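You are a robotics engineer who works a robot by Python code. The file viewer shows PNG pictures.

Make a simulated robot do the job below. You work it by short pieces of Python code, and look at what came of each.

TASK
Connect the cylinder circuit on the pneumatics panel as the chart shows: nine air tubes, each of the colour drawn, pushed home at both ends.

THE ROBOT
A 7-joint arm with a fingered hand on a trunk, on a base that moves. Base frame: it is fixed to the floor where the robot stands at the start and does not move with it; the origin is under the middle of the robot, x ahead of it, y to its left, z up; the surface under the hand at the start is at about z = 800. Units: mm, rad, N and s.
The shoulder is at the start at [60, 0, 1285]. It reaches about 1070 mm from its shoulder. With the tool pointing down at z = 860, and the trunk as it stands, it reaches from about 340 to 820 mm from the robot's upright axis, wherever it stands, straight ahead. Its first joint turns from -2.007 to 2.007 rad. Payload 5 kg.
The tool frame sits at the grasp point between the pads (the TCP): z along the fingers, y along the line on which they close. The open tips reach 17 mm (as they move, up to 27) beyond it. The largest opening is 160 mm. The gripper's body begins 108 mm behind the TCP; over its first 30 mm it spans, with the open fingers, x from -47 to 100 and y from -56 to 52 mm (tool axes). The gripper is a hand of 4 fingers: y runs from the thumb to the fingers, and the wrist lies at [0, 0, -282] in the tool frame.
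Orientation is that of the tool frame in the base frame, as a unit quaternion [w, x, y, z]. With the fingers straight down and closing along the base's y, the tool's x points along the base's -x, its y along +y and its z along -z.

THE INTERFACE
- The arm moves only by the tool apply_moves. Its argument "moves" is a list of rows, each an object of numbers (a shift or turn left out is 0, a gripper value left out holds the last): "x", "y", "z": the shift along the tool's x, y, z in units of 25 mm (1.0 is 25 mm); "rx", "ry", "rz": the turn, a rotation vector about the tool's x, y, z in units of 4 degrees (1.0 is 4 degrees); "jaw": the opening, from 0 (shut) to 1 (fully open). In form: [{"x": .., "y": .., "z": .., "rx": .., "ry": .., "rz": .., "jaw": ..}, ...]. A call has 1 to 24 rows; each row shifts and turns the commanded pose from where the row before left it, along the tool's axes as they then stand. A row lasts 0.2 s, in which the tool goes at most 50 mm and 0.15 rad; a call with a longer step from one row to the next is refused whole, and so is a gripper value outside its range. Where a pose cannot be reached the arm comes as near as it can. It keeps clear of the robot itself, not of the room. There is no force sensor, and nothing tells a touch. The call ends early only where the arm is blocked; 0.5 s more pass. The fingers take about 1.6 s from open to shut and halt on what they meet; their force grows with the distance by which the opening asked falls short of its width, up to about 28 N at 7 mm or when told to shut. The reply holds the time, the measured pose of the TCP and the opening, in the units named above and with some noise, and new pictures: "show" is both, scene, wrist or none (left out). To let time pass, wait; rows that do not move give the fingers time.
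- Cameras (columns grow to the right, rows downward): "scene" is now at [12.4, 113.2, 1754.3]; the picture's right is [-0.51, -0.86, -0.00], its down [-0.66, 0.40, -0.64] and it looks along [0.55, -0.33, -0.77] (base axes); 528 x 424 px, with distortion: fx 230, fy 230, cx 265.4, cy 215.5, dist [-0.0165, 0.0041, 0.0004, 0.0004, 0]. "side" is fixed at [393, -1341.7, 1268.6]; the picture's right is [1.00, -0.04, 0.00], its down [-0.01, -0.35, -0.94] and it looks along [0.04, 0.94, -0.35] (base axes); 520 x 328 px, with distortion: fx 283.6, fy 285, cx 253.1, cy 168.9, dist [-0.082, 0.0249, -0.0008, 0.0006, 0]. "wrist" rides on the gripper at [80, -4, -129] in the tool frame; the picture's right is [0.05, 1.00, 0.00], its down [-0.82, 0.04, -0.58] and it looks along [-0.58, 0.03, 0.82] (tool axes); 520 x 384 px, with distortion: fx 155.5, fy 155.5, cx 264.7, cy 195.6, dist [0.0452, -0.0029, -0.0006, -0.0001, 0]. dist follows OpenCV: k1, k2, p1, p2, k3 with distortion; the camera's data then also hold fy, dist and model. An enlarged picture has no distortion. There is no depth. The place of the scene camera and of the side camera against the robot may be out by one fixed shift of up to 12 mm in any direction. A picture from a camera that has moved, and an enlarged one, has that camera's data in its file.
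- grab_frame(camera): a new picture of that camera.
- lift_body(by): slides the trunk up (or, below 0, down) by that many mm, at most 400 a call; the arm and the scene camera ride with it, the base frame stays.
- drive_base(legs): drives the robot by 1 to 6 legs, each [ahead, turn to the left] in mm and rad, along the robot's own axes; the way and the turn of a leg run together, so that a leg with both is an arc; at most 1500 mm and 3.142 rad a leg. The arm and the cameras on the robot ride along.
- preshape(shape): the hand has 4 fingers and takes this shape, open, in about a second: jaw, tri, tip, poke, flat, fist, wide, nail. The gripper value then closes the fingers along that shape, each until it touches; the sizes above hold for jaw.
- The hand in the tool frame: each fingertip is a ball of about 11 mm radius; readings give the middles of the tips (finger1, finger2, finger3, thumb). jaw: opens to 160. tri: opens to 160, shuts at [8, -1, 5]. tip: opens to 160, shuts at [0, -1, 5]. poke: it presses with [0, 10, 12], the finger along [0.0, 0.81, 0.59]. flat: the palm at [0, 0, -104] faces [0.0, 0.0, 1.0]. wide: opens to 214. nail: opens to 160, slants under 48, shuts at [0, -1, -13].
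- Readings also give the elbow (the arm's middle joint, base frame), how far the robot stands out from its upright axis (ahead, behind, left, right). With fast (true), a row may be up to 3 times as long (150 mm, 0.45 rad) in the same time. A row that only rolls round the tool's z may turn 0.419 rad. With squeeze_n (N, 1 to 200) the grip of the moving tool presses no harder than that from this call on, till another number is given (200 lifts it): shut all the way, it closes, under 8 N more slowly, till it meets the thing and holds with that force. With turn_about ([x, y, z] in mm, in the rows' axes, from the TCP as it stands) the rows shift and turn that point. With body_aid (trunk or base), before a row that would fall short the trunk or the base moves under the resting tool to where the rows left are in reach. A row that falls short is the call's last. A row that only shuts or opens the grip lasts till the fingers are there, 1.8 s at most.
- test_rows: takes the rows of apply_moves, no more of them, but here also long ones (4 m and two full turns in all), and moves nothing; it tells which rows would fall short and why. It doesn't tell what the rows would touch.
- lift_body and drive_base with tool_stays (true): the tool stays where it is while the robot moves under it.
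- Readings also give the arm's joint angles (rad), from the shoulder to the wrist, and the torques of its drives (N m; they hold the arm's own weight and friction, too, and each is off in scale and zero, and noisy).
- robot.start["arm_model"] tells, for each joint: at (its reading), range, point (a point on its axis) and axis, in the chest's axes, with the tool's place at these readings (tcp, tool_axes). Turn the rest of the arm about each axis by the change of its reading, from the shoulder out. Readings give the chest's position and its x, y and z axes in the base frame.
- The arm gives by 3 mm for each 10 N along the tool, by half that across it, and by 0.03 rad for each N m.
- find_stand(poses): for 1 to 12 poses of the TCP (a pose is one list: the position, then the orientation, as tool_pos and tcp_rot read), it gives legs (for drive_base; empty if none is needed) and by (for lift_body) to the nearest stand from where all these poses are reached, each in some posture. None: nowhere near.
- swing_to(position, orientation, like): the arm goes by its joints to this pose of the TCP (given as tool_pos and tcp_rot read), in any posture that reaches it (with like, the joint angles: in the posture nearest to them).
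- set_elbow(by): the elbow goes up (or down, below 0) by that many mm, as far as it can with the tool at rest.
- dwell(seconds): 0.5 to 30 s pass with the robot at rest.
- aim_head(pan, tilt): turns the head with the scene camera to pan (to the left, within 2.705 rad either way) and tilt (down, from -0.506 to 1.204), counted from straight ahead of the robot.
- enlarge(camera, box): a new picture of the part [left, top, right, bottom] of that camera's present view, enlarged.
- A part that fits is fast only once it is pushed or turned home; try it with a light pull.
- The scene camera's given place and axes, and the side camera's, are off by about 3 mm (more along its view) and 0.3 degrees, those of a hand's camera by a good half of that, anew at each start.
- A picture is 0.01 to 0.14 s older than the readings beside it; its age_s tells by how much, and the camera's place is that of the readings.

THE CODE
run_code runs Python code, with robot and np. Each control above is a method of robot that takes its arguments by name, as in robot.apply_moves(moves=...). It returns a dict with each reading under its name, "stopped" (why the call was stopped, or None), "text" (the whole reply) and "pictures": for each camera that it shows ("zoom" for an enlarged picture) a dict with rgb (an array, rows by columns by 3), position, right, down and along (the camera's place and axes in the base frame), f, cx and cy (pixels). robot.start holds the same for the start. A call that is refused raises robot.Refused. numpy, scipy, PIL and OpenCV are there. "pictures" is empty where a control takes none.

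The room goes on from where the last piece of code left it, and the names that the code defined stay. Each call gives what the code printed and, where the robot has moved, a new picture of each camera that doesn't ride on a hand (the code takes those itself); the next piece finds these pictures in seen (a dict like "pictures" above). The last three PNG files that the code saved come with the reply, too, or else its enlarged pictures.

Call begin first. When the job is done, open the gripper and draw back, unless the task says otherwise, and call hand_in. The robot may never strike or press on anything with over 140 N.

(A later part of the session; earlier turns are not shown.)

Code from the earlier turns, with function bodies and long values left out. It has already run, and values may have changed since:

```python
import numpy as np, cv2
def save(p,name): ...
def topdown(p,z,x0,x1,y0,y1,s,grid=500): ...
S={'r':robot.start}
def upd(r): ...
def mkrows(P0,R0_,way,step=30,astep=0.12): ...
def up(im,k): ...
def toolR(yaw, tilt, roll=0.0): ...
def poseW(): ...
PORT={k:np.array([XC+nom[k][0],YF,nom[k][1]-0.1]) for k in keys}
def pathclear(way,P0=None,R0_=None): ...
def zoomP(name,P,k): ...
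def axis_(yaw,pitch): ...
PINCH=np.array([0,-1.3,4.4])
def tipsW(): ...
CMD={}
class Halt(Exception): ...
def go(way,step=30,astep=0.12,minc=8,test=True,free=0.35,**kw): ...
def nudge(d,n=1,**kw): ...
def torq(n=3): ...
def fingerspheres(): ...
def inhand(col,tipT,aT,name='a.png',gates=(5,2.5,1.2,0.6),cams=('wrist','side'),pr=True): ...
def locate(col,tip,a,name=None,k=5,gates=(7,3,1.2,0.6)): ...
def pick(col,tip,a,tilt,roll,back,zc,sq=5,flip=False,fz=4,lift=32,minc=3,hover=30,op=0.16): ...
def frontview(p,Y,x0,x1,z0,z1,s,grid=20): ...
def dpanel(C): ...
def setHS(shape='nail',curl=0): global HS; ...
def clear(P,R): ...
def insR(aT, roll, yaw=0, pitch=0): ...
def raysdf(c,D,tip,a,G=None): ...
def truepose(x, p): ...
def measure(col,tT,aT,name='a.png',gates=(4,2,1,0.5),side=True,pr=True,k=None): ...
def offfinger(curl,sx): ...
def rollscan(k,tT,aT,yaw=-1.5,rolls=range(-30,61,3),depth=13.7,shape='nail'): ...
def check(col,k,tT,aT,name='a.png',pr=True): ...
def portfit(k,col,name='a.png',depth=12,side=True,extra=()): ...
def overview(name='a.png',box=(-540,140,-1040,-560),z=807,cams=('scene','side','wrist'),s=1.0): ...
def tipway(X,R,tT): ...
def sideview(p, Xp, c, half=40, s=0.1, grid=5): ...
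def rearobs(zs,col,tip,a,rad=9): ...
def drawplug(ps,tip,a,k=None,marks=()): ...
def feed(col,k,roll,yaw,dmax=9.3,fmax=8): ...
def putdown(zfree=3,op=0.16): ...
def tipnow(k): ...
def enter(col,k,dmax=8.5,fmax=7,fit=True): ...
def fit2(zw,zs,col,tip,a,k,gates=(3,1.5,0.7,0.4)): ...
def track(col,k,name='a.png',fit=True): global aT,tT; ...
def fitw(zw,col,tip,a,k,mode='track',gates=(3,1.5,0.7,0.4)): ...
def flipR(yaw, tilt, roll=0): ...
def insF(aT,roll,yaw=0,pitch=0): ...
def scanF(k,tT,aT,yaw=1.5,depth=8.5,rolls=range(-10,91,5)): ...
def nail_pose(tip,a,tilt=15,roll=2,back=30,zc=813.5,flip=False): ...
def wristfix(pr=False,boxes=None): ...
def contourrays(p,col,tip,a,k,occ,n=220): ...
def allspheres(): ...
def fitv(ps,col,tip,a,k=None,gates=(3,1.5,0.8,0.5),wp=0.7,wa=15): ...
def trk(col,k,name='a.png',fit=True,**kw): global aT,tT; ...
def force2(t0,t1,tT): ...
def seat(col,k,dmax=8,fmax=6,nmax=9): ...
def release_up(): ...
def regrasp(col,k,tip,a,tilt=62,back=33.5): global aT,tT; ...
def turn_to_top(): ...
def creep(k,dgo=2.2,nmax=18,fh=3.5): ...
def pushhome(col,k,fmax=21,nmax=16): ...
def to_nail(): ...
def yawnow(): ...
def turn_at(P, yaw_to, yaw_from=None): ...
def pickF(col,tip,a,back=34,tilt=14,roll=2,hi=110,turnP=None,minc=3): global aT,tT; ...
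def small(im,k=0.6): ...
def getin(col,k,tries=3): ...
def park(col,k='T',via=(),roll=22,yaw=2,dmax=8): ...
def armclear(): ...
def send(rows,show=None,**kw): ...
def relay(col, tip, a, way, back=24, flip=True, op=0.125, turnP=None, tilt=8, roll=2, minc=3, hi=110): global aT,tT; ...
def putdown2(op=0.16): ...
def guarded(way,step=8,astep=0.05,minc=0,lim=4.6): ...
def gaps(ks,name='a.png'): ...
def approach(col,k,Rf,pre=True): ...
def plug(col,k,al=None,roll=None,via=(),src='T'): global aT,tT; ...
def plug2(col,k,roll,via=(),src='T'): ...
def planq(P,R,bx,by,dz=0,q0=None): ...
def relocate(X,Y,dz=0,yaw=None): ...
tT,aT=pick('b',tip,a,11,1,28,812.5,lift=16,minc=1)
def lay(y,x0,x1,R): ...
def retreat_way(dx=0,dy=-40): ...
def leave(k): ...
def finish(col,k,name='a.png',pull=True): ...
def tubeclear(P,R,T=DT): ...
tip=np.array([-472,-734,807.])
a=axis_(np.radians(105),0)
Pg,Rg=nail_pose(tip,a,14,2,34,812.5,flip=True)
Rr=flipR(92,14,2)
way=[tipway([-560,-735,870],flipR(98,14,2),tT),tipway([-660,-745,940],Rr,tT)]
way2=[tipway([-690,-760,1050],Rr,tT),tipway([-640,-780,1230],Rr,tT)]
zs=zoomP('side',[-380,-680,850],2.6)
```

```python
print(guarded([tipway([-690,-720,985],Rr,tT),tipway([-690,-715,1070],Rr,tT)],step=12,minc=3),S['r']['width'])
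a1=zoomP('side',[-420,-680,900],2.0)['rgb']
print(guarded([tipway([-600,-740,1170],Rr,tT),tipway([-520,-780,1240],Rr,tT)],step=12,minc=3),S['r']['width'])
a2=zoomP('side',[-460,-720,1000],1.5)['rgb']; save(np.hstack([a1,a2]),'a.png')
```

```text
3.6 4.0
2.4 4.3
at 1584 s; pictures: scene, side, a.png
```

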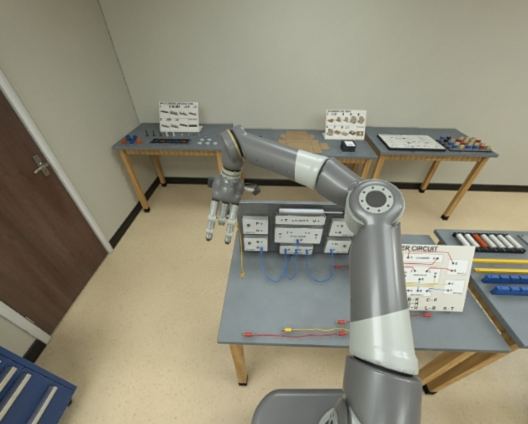

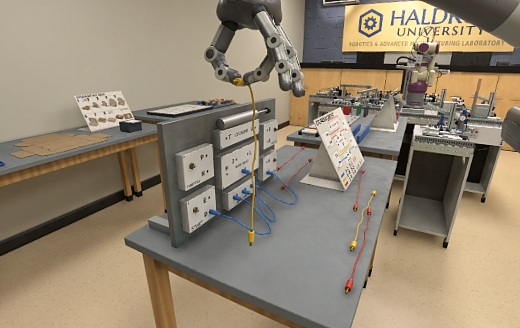

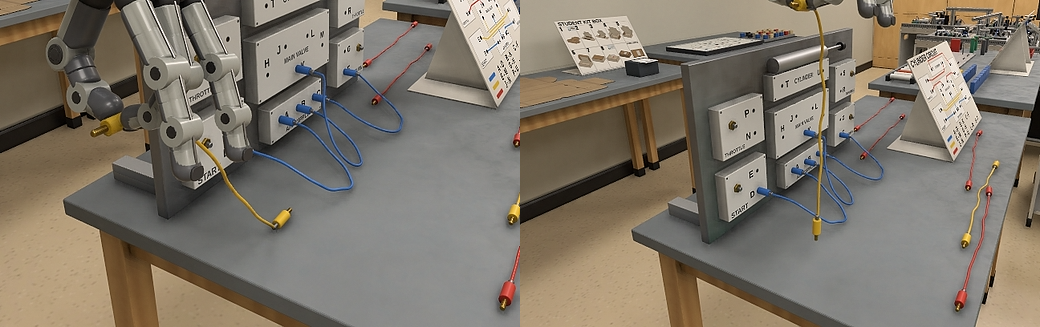

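```python
go([tipway([-400,-840,1240],flipR(50,14,2),tT),tipway([-300,-850,1235],flipR(0,14,2),tT)],step=15,astep=0.08,minc=10); upd(robot.dwell(seconds=1.5))
go([tipway([-295,-830,1175],flipR(0,14,2),tT),tipway([-285,-770,1110],flipR(0,14,2),tT)],step=12,minc=10)
save(zoomP('side',[-300,-780,900],2)['rgb'],'b.png')
park('y')
```

```text
tip-port [ -0.66 -42.72   1.48] yaw,pitch [0.33 6.63] moved [-2.11 -3.96  1.68] [171, 95] ro None n 7 w 3.4
tip-port [  1.14 -13.94  -1.16] yaw,pitch [1.64 0.72] moved [-0.22  2.45 -1.15] [180, 126] ro 2.7 n 8 w 3.4
tip-port [-0.45 -4.49 -0.55] yaw,pitch [ 1.93 -0.28] moved [ 1.65 -1.06 -0.38] [160, 123] ro 2.1 n 9 w 3.4
(-0.5 -4.5 -0.5|-0) (-0.5 -4.5 -0.5|-0) (0.2 -2.7 0.6|0) (0.2 -2.7 0.6|-0) (-0.8 -3.5 0.5|0) (-0.5 -0.5 -0.8|-0) (1.7 0.3 -0.6|0) (1.7 0.2 -0.7|-0) (-0.9 1.8 1.7|-0) (-0.7 1.6 1.7|-0) (1.2 1.5 0.2|-0) (0.1 2.0 -1.7|-0) (0.3 2.0 -1.6|-0) (0.9 2.7 0.1|1) free
tip-port [-0.66  2.16 -0.27] yaw,pitch [ 1.8  -0.97] moved [-2.19  0.34  0.45] [124, 126] ro 1.7 n 8 w 3.3
(-0.1 3.8 0.4|-2 1) (-1.0 4.3 -0.7|-2 1) (-0.3 4.3 0.1|-4 1) (-0.2 5.0 0.5|-5 1) (0.2 7.4 -0.7|-3 0) (-0.5 7.5 0.8|-3 0) (-0.5 8.0 0.9|-5 0)
tip-port [-1.19  8.17 -0.24] yaw,pitch [ 3.18 -1.06] moved [-0.15  0.25 -1.9 ] [206, 127] ro 1.3 n 8 w 3.2
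T front [-1.37 -6.61  0.23] yaw,pitch [0.99 1.24] [(83, 248, 0.15), (151, 241, 0.17)]
at 1622 s; pictures: scene, side, b.png, a.png
```

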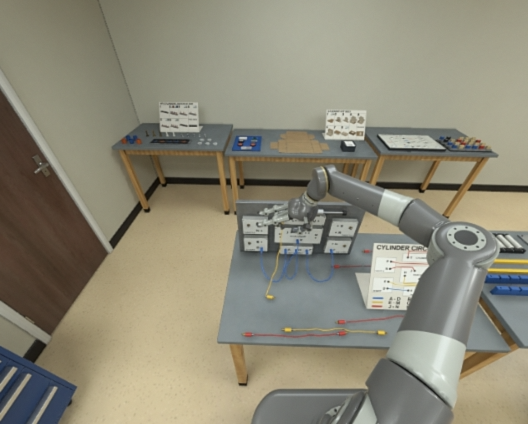

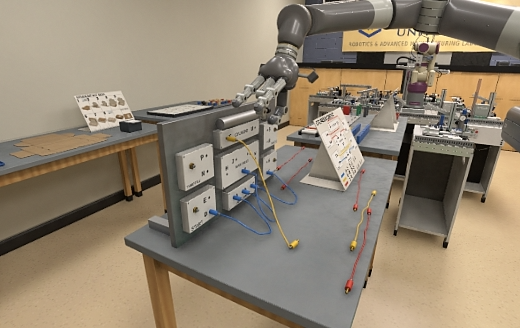

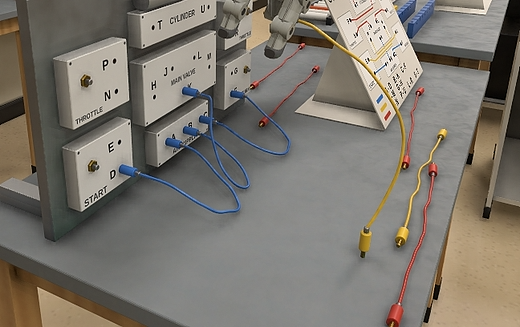

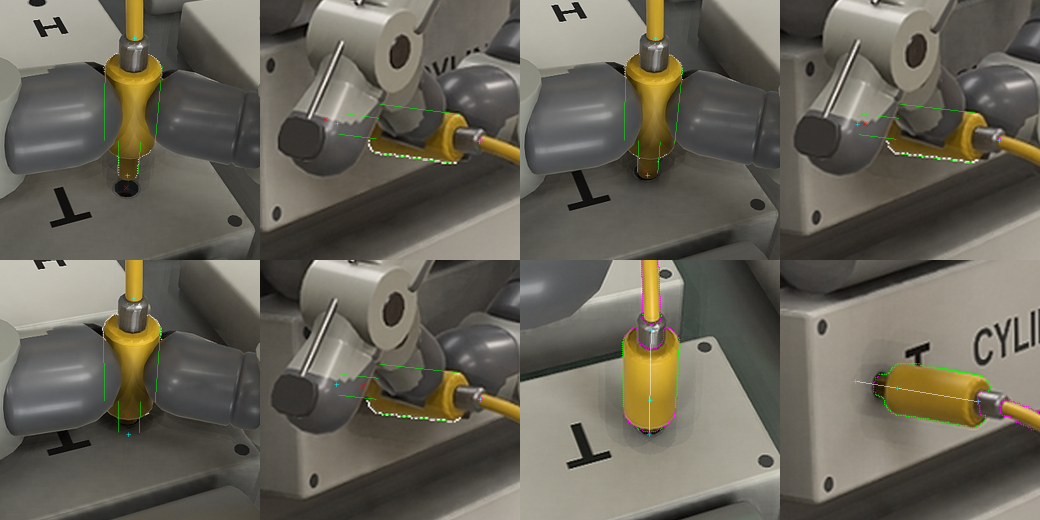

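```python
plug('y','E',al=25,roll=12)
guarded([([-200,-760,1090],toolR(0,30))],step=14); overview('b.png',cams=('side','wrist'))
```

```text
T front [ 0.33 -5.72 -0.23] yaw,pitch [1.05 1.58] [(156, 271, 0.17), (144, 245, 0.16)]
grip error [-0.03 -0.78 -0.8 ]
8.9 [[30.3, 101.4, 2.5], [0.6, 14.9, 5.8], [-29.5, 100.9, 2.0], [-0.3, -17.1, 3.9]] [-0.5   3.96 -1.1 ]
pull [5.9 2.  1.5 2.3]
tip-port [  0.54 -21.5    0.01] yaw,pitch [ 1.71 -0.7 ] moved [ 0.41  0.76 -1.43] [222, 79] ro None n 5 w 8.8
al 22.7 pinch-to-tip 32.9
carry lag 2.6
tip-port [ -0.01 -16.66  -0.68] yaw,pitch [-1.39  0.54] moved [-0.57 -0.8   0.69] [232, 166] ro 0.8 n 5 w 9.4
tip-port [-0.49 -5.17  0.78] yaw,pitch [-1.14  0.56] moved [ 0.26 -0.96 -0.11] [213, 143] ro 1.5 n 5 w 9.4
(-0.5 -5.2 0.8|-0) (0.8 -4.0 -0.6|4) (0.9 -2.2 -0.9|-0) (-0.5 -1.6 0.4|5) (-0.4 -0.3 0.3|4) (-0.6 1.0 -1.0|-0) (0.4 -0.3 0.3|-2) (0.4 -0.4 -0.0|-1) (1.3 2.0 -0.7|-2) (-0.1 3.2 0.7|-0) free
tip-port [-0.29  3.41  0.13] yaw,pitch [-0.39  1.2 ] moved [ 0.73  1.79 -0.07] [166, 73] ro 1.3 n 3 w 9.5
(-0.9 5.1 1.0|-3 -1) (-0.0 4.8 -1.7|-7 0) (-0.0 7.5 -0.7|-4 1) (-0.3 7.9 -0.8|-6 1) (0.2 9.2 -0.0|-9 1) (-0.5 10.0 0.2|-11 0) (0.7 11.6 -1.0|-15 1) (0.3 15.6 -0.6|-8 -1) (0.3 15.0 -1.4|-9 -0) (0.4 15.4 -1.5|-18 1) (0.0 15.4 -0.8|-20 -1) (-0.1 15.7 -1.0|-20 -0) (-0.3 15.9 -1.0|-24 -1)
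pull [-2.8, -1.2, -0.2, 2.6, 5.7]
{'table': (102.6, 0), 'panel': (10.6, 0), 'nuts': (13.0, 1), 'chart': (99.0, 0), 'plugs': (32.9, 0)}
retreat lag 2.8
E front [ 0.01  0.14 -0.09] yaw,pitch [-0.4  -1.34] [(200, 313, 0.13), (142, 247, 0.17)]
at 1727 s; pictures: scene, side, a.png, b.png
```

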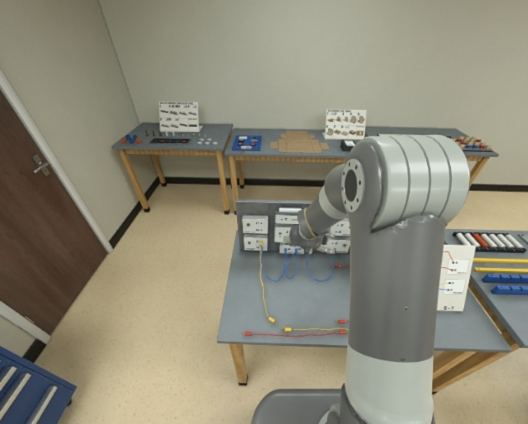

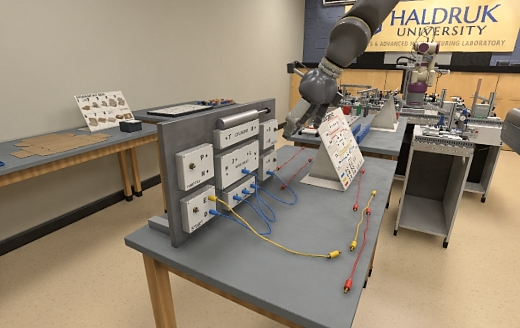

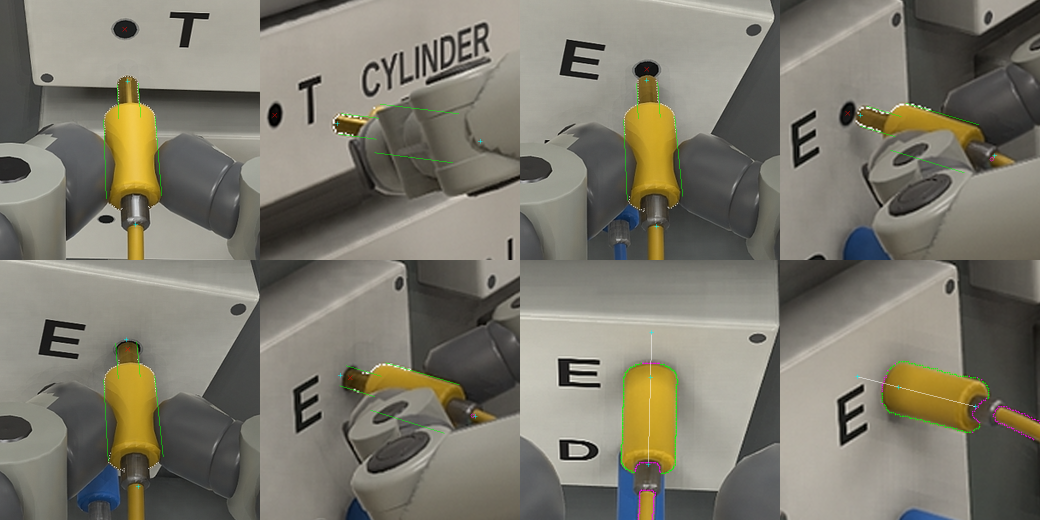

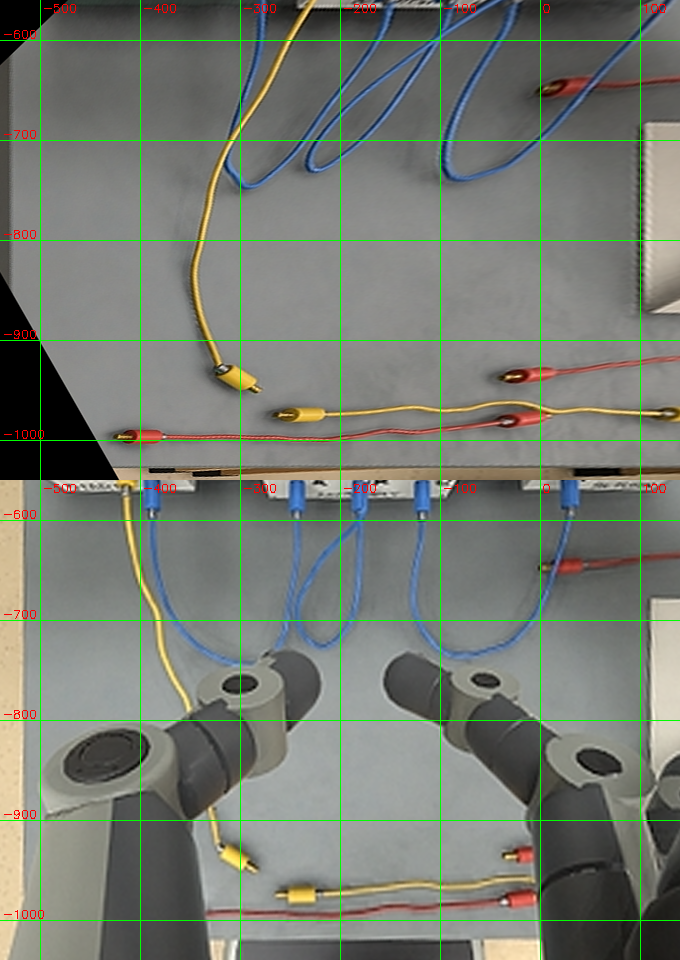

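```python
pickF('y',np.array([-282,-950,807.]),axis_(np.radians(-121),0),turnP=[-280,-860,1030])
save(S['pickim'],'b.png')
park('y',via=[tipway([-260,-850,900],flipR(-85,14,2),tT),tipway([-250,-760,1000],flipR(-30,14,2),tT)])
```

```text
clear {'table': (-0.1, 0), 'panel': (212.8, 21), 'nuts': (245.8, 52), 'chart': (99.0, 0), 'plugs': (182.4, 21)}
located [-279.88 -951.68  807.02] -121.8 [(148, 255, 0.17)]
located [-279.59 -951.45  807.02] -122.0 [(110, 227, 0.17)]
touch -2.6 [ 0.57 -0.27  0.53] [812.54 821.01 813.03] [-0.05 -0.86  4.77]
closed 7.9 [[30.2, 118.2, -9.3], [0.1, 11.8, -11.5], [-29.9, 110.7, -4.4], [-0.6, -19.3, -14.8]] [811.48 816.95 813.16] [1.87 3.98 6.62]
lifted 6.9 [[29.6, 109.8, -3.3], [-0.3, 12.9, -11.4], [-30.5, 109.7, -3.3], [-0.4, -19.6, -13.1]]
held w 6.2 tT [-30.52  -4.18  -0.81] al 79.4 pinch-to-tip 32.3 [92] [-0.3   0.97  0.12  1.87 -0.68  0.63  1.29]
tip-port [  3.84 -43.17   3.08] yaw,pitch [-7.11  5.45] moved [ 1.12 -2.38  2.46] [96, 84] ro 2.9 n 5 w 3.9
tip-port [ -4.39 -15.58  -5.14] yaw,pitch [12.12 -6.66] moved [-4.37  0.51 -3.52] [168, 77] ro 3.2 n 6 w 3.9
tip-port [-0.9  -5.99  0.21] yaw,pitch [ 2.25 -0.  ] moved [ 0.15 -0.26  1.95] [143, 127] ro 2.1 n 8 w 4.2
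(-0.9 -6.0 0.2|0) (2.0 -5.0 1.8|0) (2.0 -5.1 1.6|-1) (-1.7 -5.1 1.1|-1) (-1.5 -4.1 0.2|-1) (0.5 -1.4 -0.1|-0) (0.3 -1.4 -0.1|0) (-1.0 -0.6 0.8|-2) (-1.0 -0.6 0.5|-0) (-0.3 0.1 0.4|-1) (0.4 1.3 -1.0|-2) (0.2 1.2 1.0|-1) (0.8 2.9 -0.3|-2) free
tip-port [ 0.11  2.91 -0.08] yaw,pitch [ 1.43 -0.85] moved [-1.43 -0.27 -0.71] [193, 123] ro 1.2 n 6 w 4.2
(0.1 3.3 0.6|-3 1) (1.5 3.8 1.1|-4 0) (0.5 6.5 -0.3|-3 1) (-0.5 8.2 -0.2|-4 2)
tip-port [-0.82  7.81 -0.33] yaw,pitch [1.35 1.01] moved [ 0.01  0.61 -0.39] [98, 128] ro 2.0 n 6 w 3.4
T front [-1.19 -6.47 -0.  ] yaw,pitch [-1.01  2.05] [(81, 257, 0.17), (151, 250, 0.16)]
at 1778 s; pictures: scene, side, b.png, a.png
```

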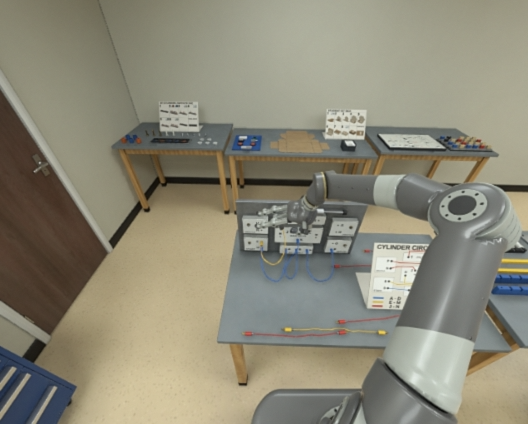

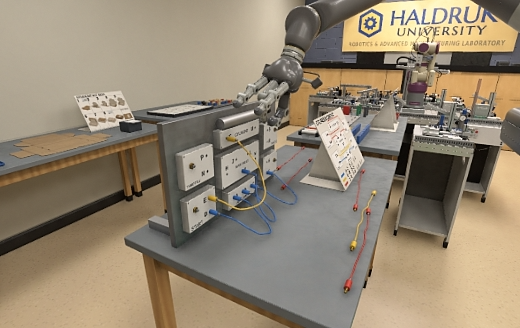

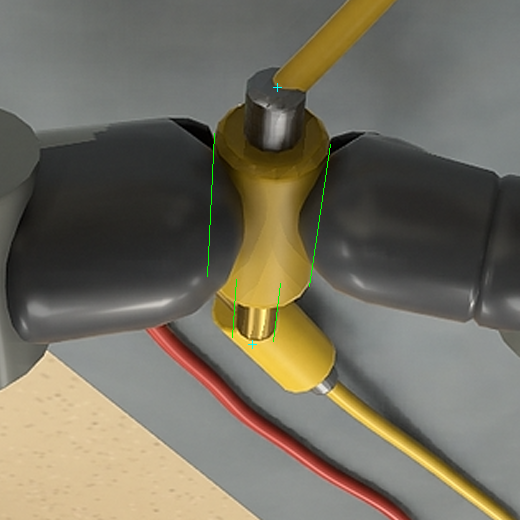

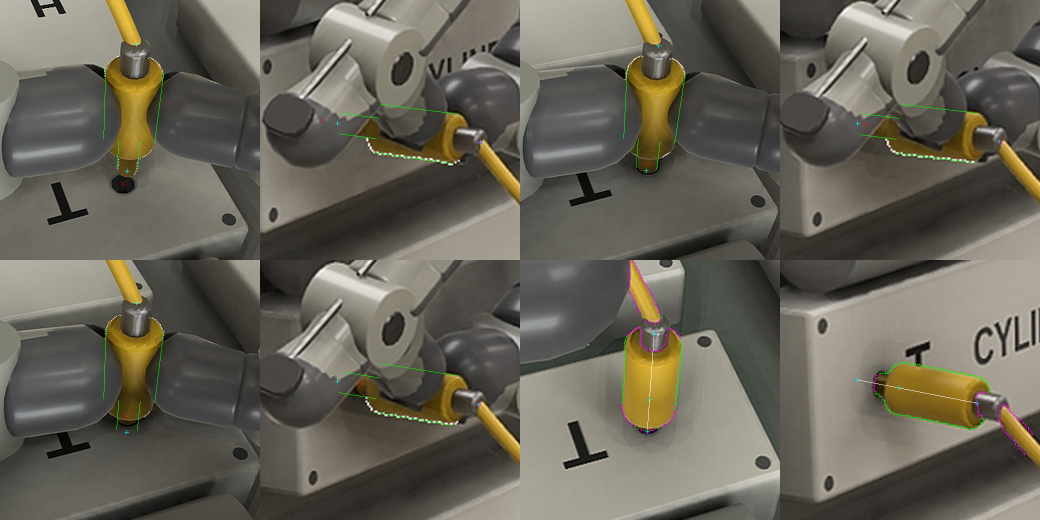

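```python
def plug2(col,k,roll,via=(),src='T',topz=None):
    Rf=lambda a:insR(a,roll,-2); ims=S['ims'][:1]
    top=PORT[k]+[0,-55,0]; top[2]=topz or S.pop('topz',None) or max(top[2]+30,min(top[2]+130,1040))
    way=([tipway(PORT[src]+[0,-55,0],insR(aT,0,-2),tT)] if src else [])+[tipway(v,Rf(aT),tT) for v in via]+[tipway(top,Rf(aT),tT),tipway(PORT[k]+[0,-50,6],Rf(aT),tT)]
    print('carry lag',guarded(way,step=10,minc=1))
    approach(col,k,Rf); ims.append(S['fitim'])
    ok=getin(col,k); ims.append(S['fitim'])
    if not ok: save(np.vstack(ims[1:]),'a.png'); raise Halt('not in')
    pushhome(col,k)
    tip,a=finish(col,k,name=None); ims.append(S['fitim'])
    ims=[small(i,0.5) for i in ims]; save(np.vstack([np.hstack(ims[:2]),np.hstack(ims[2:])]),'a.png')
def scan(k,al,rolls=range(-24,41,4)):
    a_=np.array([np.sin(np.radians(al)),0,np.cos(np.radians(al))]); t_=PINCH+a_*32.5; out=[]
    for ro in rolls:
        R=insR(a_,ro,-2); P=PORT[k]+[0,14.5,0]-R@t_; v={}
        for cu in (0,1,2):
            setHS('tip',cu)
            for kk,x in clear(P,R).items(): v[kk]=min(v.get(kk,99),x[0])
        kk=min(v,key=v.get); out.append('%d:%.0f%s/%.0f'%(ro,v[kk],kk[:2],v['plugs']))
    setHS('tip',0); print(k,al,' '.join(out))
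scan('M',23); scan('M',28)
```

```text
M 23 -24:-1pa/-1 -20:1pa/5 -16:5pa/12 -12:2pa/18 -8:-1pa/25 -4:-1pa/31 0:-2pa/30 4:-2pa/28 8:-2pa/26 12:-2pa/23 16:-2pa/21 20:-2pa/19 24:-2pa/18 28:-2pa/18 32:-2pa/18 36:-3pa/18 40:-1pa/19
M 28 -24:-4pa/1 -20:-1pa/7 -16:4pa/13 -12:1pa/20 -8:-3pa/26 -4:-4pa/32 0:-4pa/32 4:-4pa/29 8:-4pa/26 12:-4pa/24 16:-4pa/21 20:-4pa/18 24:-4pa/17 28:-5pa/15 32:-5pa/15 36:-5pa/15 40:-3pa/16
at 1778 s; pictures: none, as the robot has not moved
```

```python
S['topz']=995
plug('y','M',al=25,roll=-14,via=[PORT['M']+[-90,-58,85]])
guarded([([-200,-760,1090],toolR(0,30))],step=14); overview('b.png',cams=('side','wrist'))
```

```text
T front [ 0.1  -5.89 -0.39] yaw,pitch [-1.03  2.12] [(160, 271, 0.18), (145, 253, 0.16)]
grip error [-0.87  0.14 -0.39]
10.2 [[30.3, 104.8, -0.2], [0.6, 13.9, 6.2], [-29.5, 103.1, -0.2], [0.3, -16.9, 4.2]] [ 0.16 -1.53  1.91]
pull [ 1.7  0.1 -1.5 -1.8]
tip-port [ -0.29 -21.16  -0.75] yaw,pitch [ 1.32 -0.59] moved [-0.97 -1.46  0.05] [237, 74] ro None n 5 w 10.2
al 23.1 pinch-to-tip 31.4
carry lag 2.5
tip-port [  0.69 -14.16  -1.55] yaw,pitch [-1.51 -0.28] moved [-1.82  1.89 -0.12] [158, 68] ro None n 7 w 10.6
tip-port [ 1.72 -4.61 -0.54] yaw,pitch [-1.97 -0.09] moved [ 2.43 -1.48 -0.34] [209, 55] ro None n 6 w 10.6
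(1.7 -4.6 -0.5|-2) (-0.7 -2.8 -0.2|1) (-0.2 -2.2 -0.0|0) (-0.4 -1.0 -0.5|0) (-0.3 -1.2 -0.5|-2) (0.9 -0.2 -0.7|-1) (-0.4 -0.2 0.5|-1) (-0.3 -0.1 0.5|2) (0.0 1.4 -0.3|0) (-0.7 1.4 -0.0|0) (-0.4 3.1 0.3|-2) free
tip-port [-0.82  2.26  0.14] yaw,pitch [ 1.71 -0.38] moved [-1.24  1.1  -0.6 ] [153, 1] ro None n 4 w 10.6
(-0.0 3.6 -0.8|-3 0) (-0.2 4.9 0.4|-4 -1) (0.3 6.4 0.7|-2 -0) (0.8 7.2 0.3|-7 1) (0.4 9.2 -0.5|-9 -2) (0.4 8.9 0.1|-10 -2) (0.5 9.5 -0.3|-14 -1) (0.3 14.1 0.5|-11 -1) (0.5 14.6 0.4|-12 -1) (0.8 14.2 0.0|-16 -0) (0.3 14.9 0.9|-20 -1) (0.1 15.2 0.9|-21 -3) (0.1 15.5 0.1|-24 -1)
pull [-7.1, -2.1, 0.4, 1.8, 4.8]
{'table': (93.6, 32), 'panel': (11.8, 0), 'nuts': (47.0, 19), 'chart': (73.3, 19), 'plugs': (34.8, 32)}
retreat lag 2.2
M front [-0.02  0.49 -0.21] yaw,pitch [-1.14  1.63] [(150, 251, 0.15), (107, 225, 0.2)]
at 1868 s; pictures: scene, side, a.png, b.png
```

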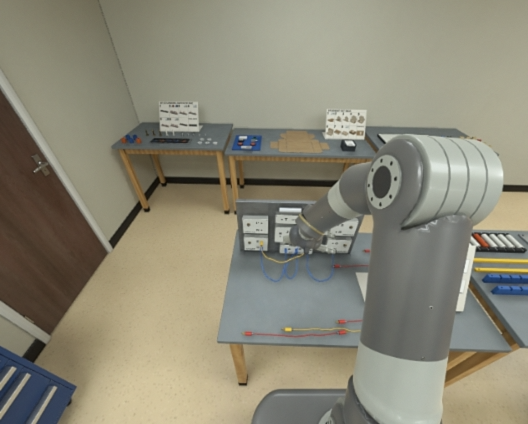

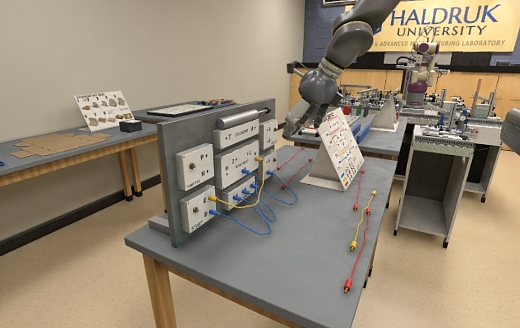

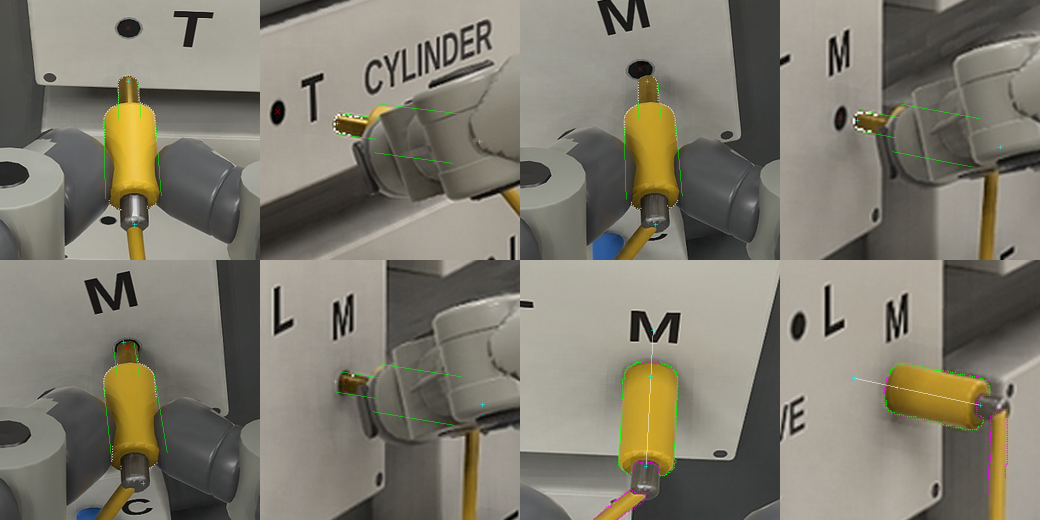

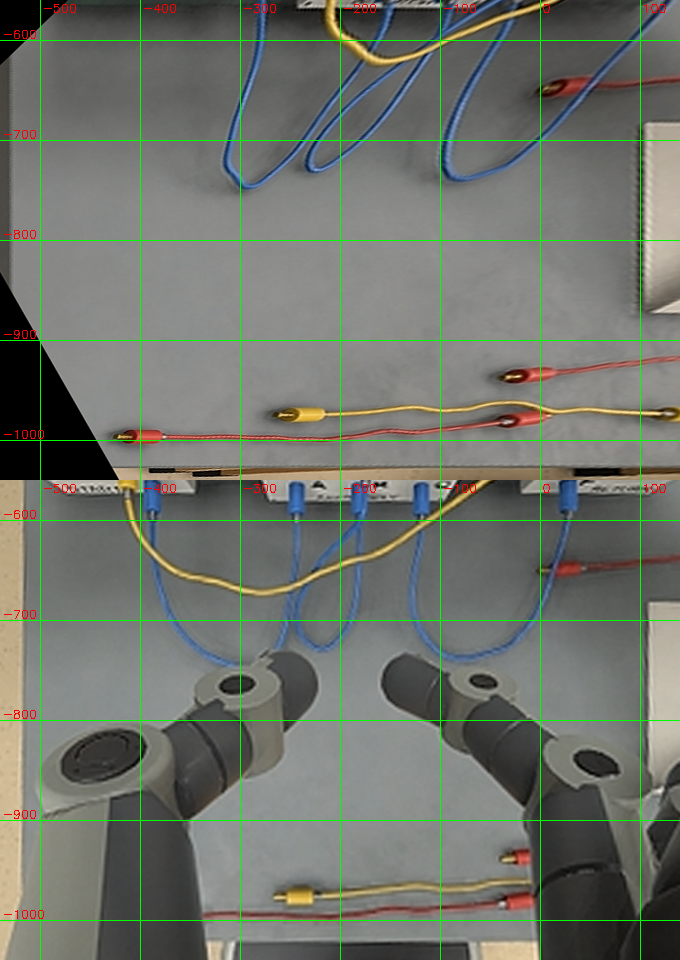

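```python
tip=np.array([-265,-974,807.]); a=axis_(np.radians(90),0)
turn_at([-260,-880,1030],270); to_nail()
Pg,Rg=nail_pose(tip,a,14,2,28,812.5,flip=True)
go([(Pg+[0,0,100],Rg),(Pg+[0,0,45],Rg)],minc=3)
tip,a=locate('y',tip,a,gates=(9,4,1.5,0.6),name='b.png')
Pg,Rg=nail_pose(tip,a,14,2,28,812.5,flip=True)
go([(Pg+[0,0,12],Rg)],step=10,minc=-2); 
for i in range(2): nudge([0,0,(818-tipsW()[1,2])*0.8])
print(tipsW())
print(guarded([(CMD['P']+[0,50,0],CMD['R'])],step=7,minc=-6)); nudge([0,-4,0]); nudge([0,0,45],3)
zw=zoomP('wrist',tip+[20,30,0],2.5); save(topdown(zw,807,-320,-140,-1030,-880,0.4,20),'a.png')
```

```text
located [-266.52 -975.19  807.01] 91.3 [(156, 252, 0.14)]
[[ -207.03 -1099.69   819.2 ]
 [ -239.08  -998.33   819.6 ]
 [ -265.51 -1100.23   833.86]
 [ -238.77  -949.88   819.67]]
1.6
at 1891 s; pictures: scene, side, b.png, a.png
```

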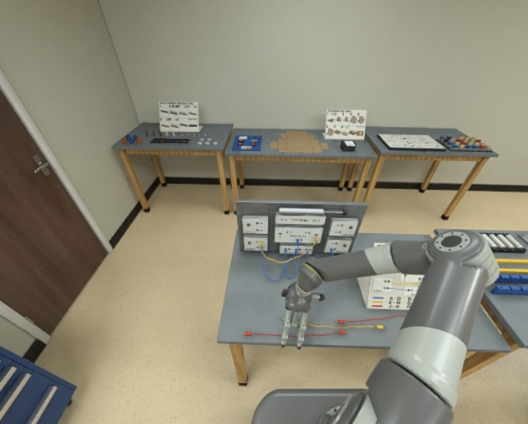

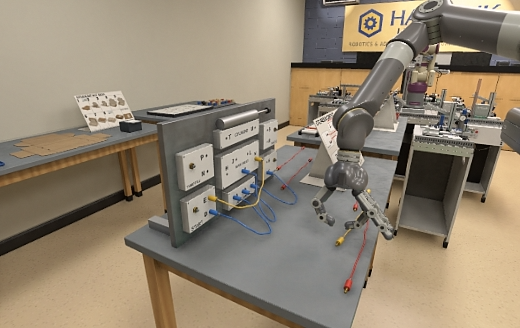

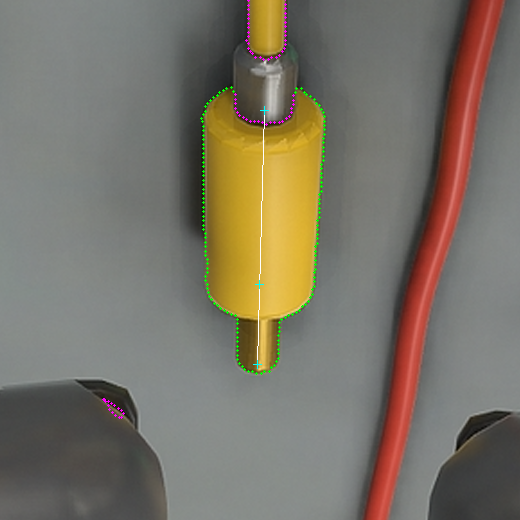

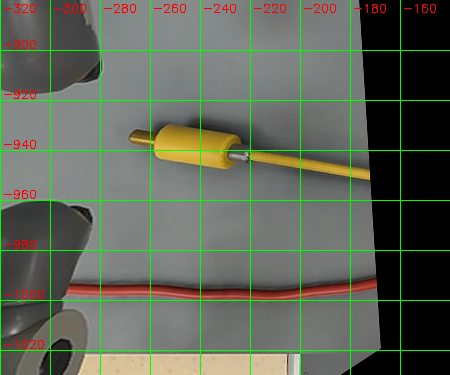

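```python
pickF('y',np.array([-268,-935,807.]),axis_(np.radians(80),0),turnP=False,hi=60)
Rr=flipR(88,14,2)
go([tipway([-220,-945,960],Rr,tT),tipway([-110,-955,1120],Rr,tT),tipway([-10,-955,1240],Rr,tT)],step=14,astep=0.08,minc=5); upd(robot.dwell(seconds=1.5))
save(zoomP('side',[-30,-950,1000],1.6)['rgb'],'b.png'); print(S['r']['width'])
```

```text
clear {'table': (-0.1, 0), 'panel': (276.7, 4), 'nuts': (327.0, 4), 'chart': (99.0, 0), 'plugs': (241.3, 4)}
located [-265.32 -934.61  807.01] 81.2 [(190, 265, 0.15)]
located [-265.81 -933.41  807.18] 81.1 [(153, 238, 0.18)]
touch 0.8 [0.91 0.89 0.78] [812.51 826.5  813.92] [0.77 0.08 4.49]
closed 7.3 [[29.7, 106.5, -1.6], [0.2, 12.4, -12.2], [-29.9, 106.7, -1.5], [0.1, -18.2, -13.4]] [812.98 813.13 813.15] [ 1.16 -0.34  3.45]
lifted 7.3 [[29.8, 99.5, 2.3], [0.2, 12.4, -12.2], [-30.2, 100.8, 1.8], [0.1, -18.2, -13.4]]
held w 5.4 tT [-31.33   0.56  -0.37] al 76.6 pinch-to-tip 33.4 [160] [ 0.82  1.24  0.85  2.12 -1.67  0.65 -2.02]
Traceback (most recent call last):
  File "code122", line 3, in <module>
    go([tipway([-220,-945,960],Rr,tT),tipway([-110,-955,1120],Rr,tT),tipway([-10,-955,1240],Rr,tT)],step=14,astep=0.08,minc=5); upd(robot.dwell(seconds=1.5))
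    ~~^^^^^^^^^^^^^^^^^^^^^^^^^^^^^^^^^^^^^^^^^^^^^^^^^^^^^^^^^^^^^^^^^^^^^^^^^^^^^^^^^^^^^^^^^^^^^^^^^^^^^^^^^^^^^^^^^^^^^^^^
  File "code31", line 28, in go
    if 'every row' not in t: raise RuntimeError(t)
                             ^^^^^^^^^^^^^^^^^^^^^
RuntimeError: would fall short: row 4, 5 (row 4: joint 7 at its end (1 is at the shoulder); short by 48.0 mm and 0.017 rad; another posture of the arm reaches the last pose; with body_aid the robot looks for a place from which the rows are in reach)
fingertips at the last pose, as now bent (base frame): [[912.0, -527.0, 1224.0], [829.0, -500.0, 1244.0], [879.0, -574.0, 1238.0], [805.0, -483.0, 1245.0]]
at 1902 s; pictures: scene, side, 3693_zoom.png, 3705_zoom.png, 3710_zoom.png
```

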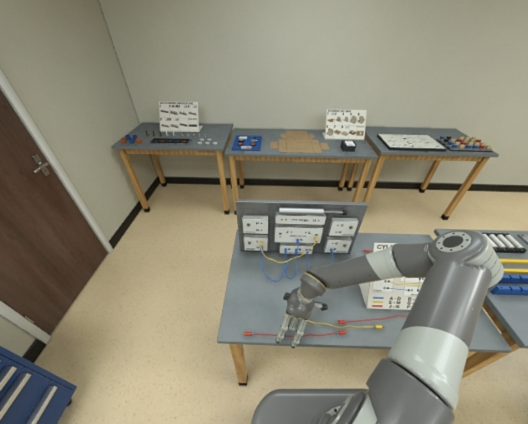

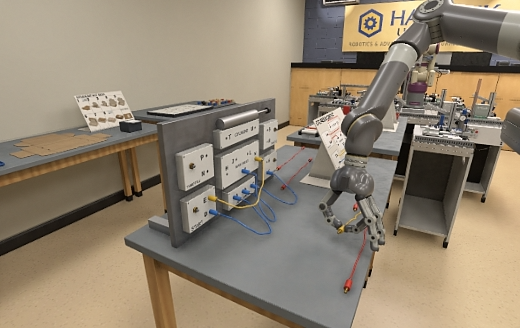

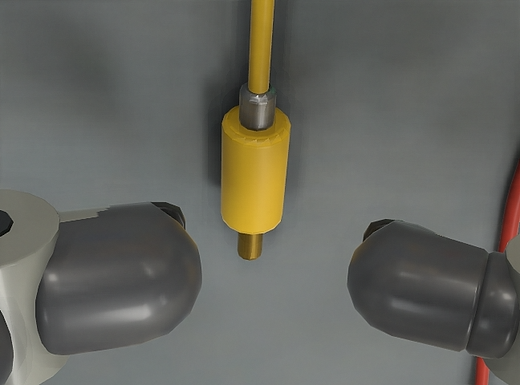

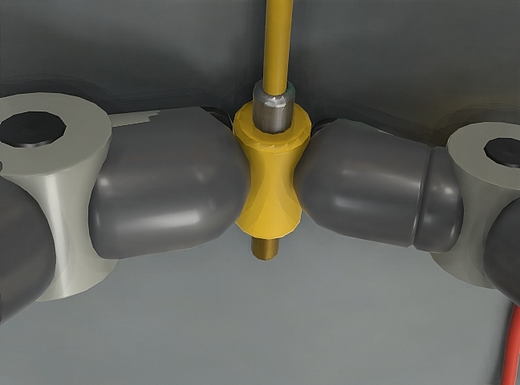

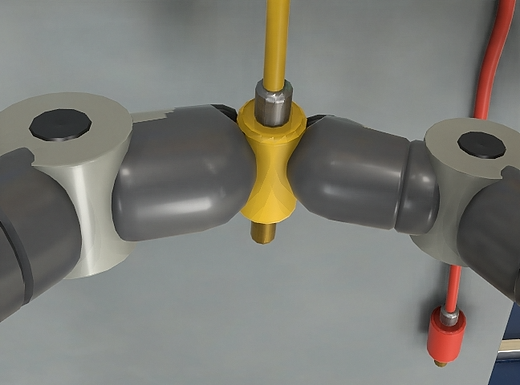

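```python
go([tipway([-220,-935,960],flipR(75,14,2),tT),tipway([-110,-915,1120],flipR(60,14,2),tT),tipway([-20,-890,1240],flipR(45,14,2),tT)],step=14,astep=0.08,minc=5); upd(robot.dwell(seconds=1.5))
save(zoomP('side',[-30,-950,1000],1.6)['rgb'],'b.png'); print(S['r']['width'])
```

```text
5.3
at 1912 s; pictures: scene, side, b.png
```

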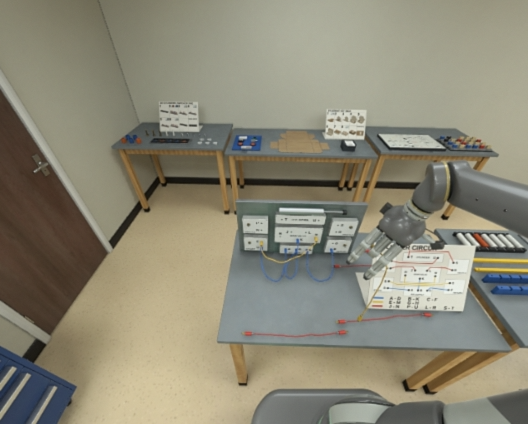

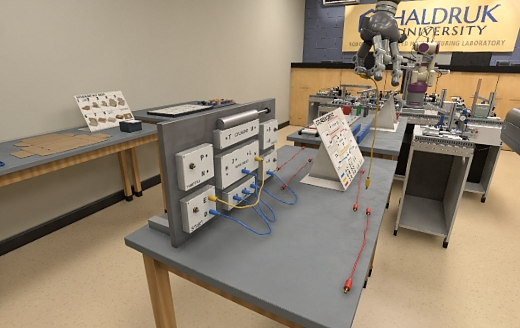

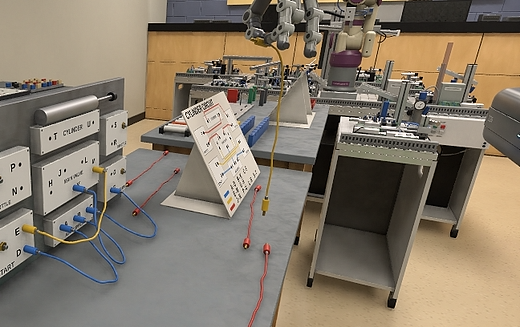

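```python
def layT(col,x=-290):
    go([tipway([x,-845,1235],flipR(0,14,2),tT)],step=15,astep=0.08,minc=10); upd(robot.dwell(seconds=1.5))
    go([tipway([x+5,-825,1175],flipR(0,14,2),tT),tipway([x+10,-770,1110],flipR(0,14,2),tT)],step=12,minc=10)
    park(col)
layT('y'); scan('H',23)
```

```text
tip-port [  2.2  -42.28   2.83] yaw,pitch [-2.87 11.31] moved [ 1.91 -0.57  1.68] [219, 66] ro None n 4 w 4.2
tip-port [  1.28 -16.84  -0.44] yaw,pitch [1.5  1.14] moved [-0.88 -0.18  0.79] [208, 106] ro 0.5 n 5 w 4.2
tip-port [ 0.86 -4.18  0.12] yaw,pitch [2.17 0.17] moved [-0.13 -0.48  0.75] [121, 121] ro 1.6 n 5 w 4.2
(0.9 -4.2 0.1|-0) (-0.9 -3.5 0.2|0) (0.4 -3.1 1.6|0) (0.2 -1.9 0.4|-0) (-0.7 -0.3 1.5|1) (-0.6 -0.4 1.5|-1) (-0.2 -1.8 -1.5|0) (-0.3 -2.0 0.5|-1) (-0.7 0.0 -0.3|1) (-1.1 0.3 -0.5|-1) (0.4 2.4 -1.0|-2) free
tip-port [-0.02  1.76 -0.85] yaw,pitch [ 2.39 -0.15] moved [ 0.11 -1.84 -1.1 ] [151, 121] ro 2.1 n 3 w 3.6
(1.2 2.5 1.0|-1 1) (0.9 2.8 0.5|-2 -1) (-1.0 3.8 -0.4|-3 -0) (-0.4 5.0 0.0|-4 0) (-1.2 7.2 -0.7|-5 0) (-1.0 7.4 -0.6|-7 1) (-1.4 7.0 -0.8|-11 3)
tip-port [-2.4   6.23 -0.96] yaw,pitch [ 2.65 -1.44] moved [ 0.38 -1.34  0.35] [74, 116] ro 1.5 n 0 w 3.5
(-0.8 7.2 0.1|-14 4)
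tip-port [-3.05  4.7  -0.45] yaw,pitch [ 6.28 -0.3 ] moved [-1.17 -0.55  1.38] [151, 138] ro 2.7 n 2 w 3.5
Traceback (most recent call last):
  File "code124", line 5, in <module>
    layT('y'); scan('H',23)
    ~~~~^^^^^
  File "code124", line 4, in layT
    park(col)
    ~~~~^^^^^
  File "code80", line 21, in park
    if e[1]<5.5: save(np.vstack(ims),'a.png'); raise Halt('shallow')
                                               ^^^^^^^^^^^^^^^^^^^^^
Halt: shallow
at 1949 s; pictures: scene, side, a.png
```

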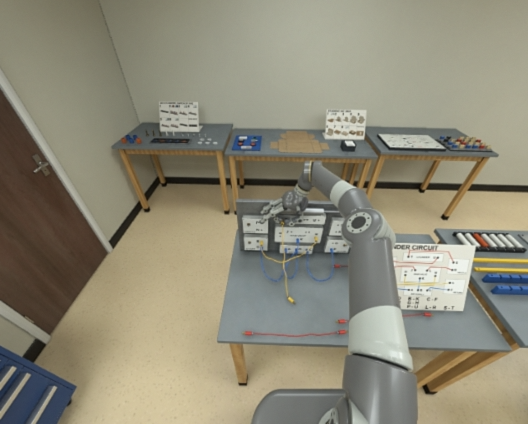

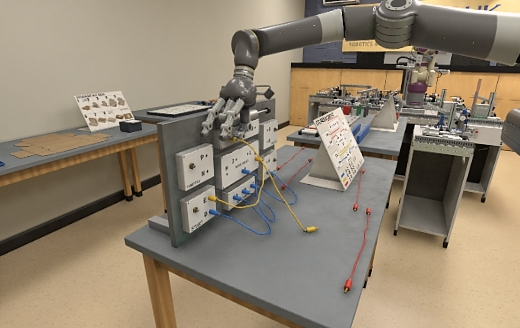

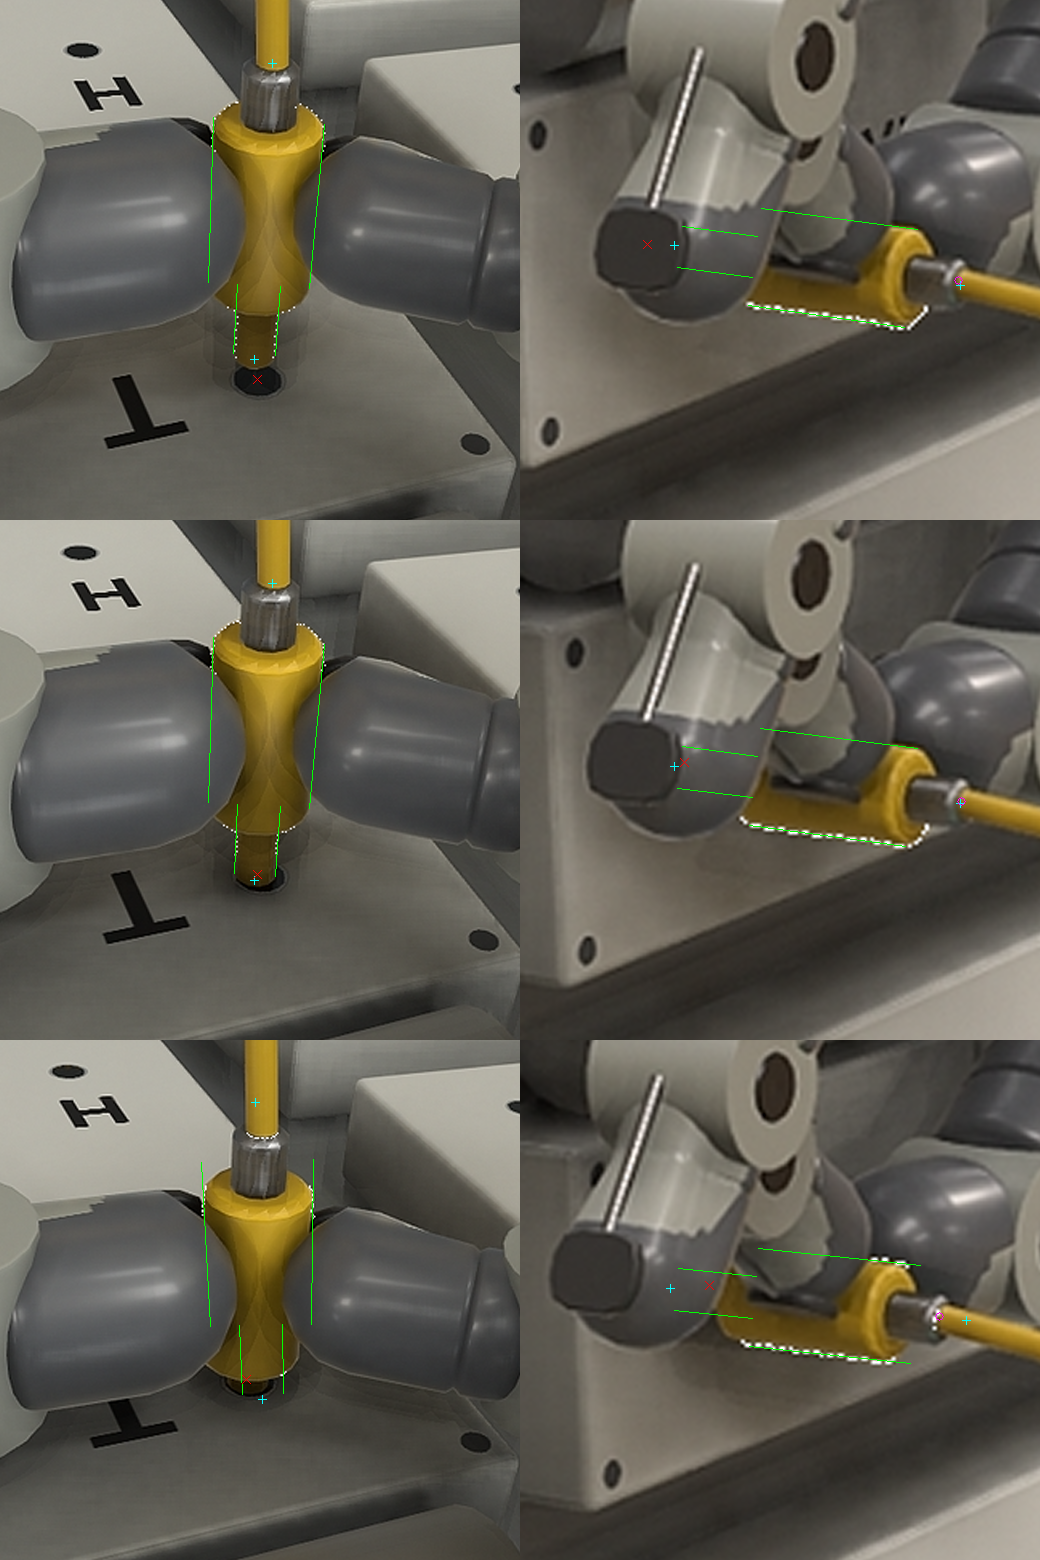

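```python
P,R=poseW(); print(P-CMD['P']); nudge([0,(P-CMD['P'])[1]*0.7,0])
release_up(); setHS('nail',0)
go([(CMD['P']+[0,-60,20],CMD['R'])],minc=0,test=False)
S['parked']=portfit('T','y',depth=9,name='a.png'); scan('H',23)
```

```text
[-2.76 -3.27 -0.79]
T front [-0.03 -4.79 -0.1 ] yaw,pitch [0.87 1.01] [(132, 244, 0.17), (139, 238, 0.17)]
H 23 -24:-8pl/-8 -20:-5pl/-5 -16:-1pa/1 -12:-1pa/7 -8:-1pa/2 -4:-4pl/-4 0:-9pl/-9 4:-9pl/-9 8:-8pl/-8 12:-5pl/-5 16:-2pa/1 20:-2pa/7 24:-2pa/14 28:1pa/21 32:2pa/26 36:-1pa/24 40:-3pa/23
at 1955 s; pictures: scene, side, a.png
```

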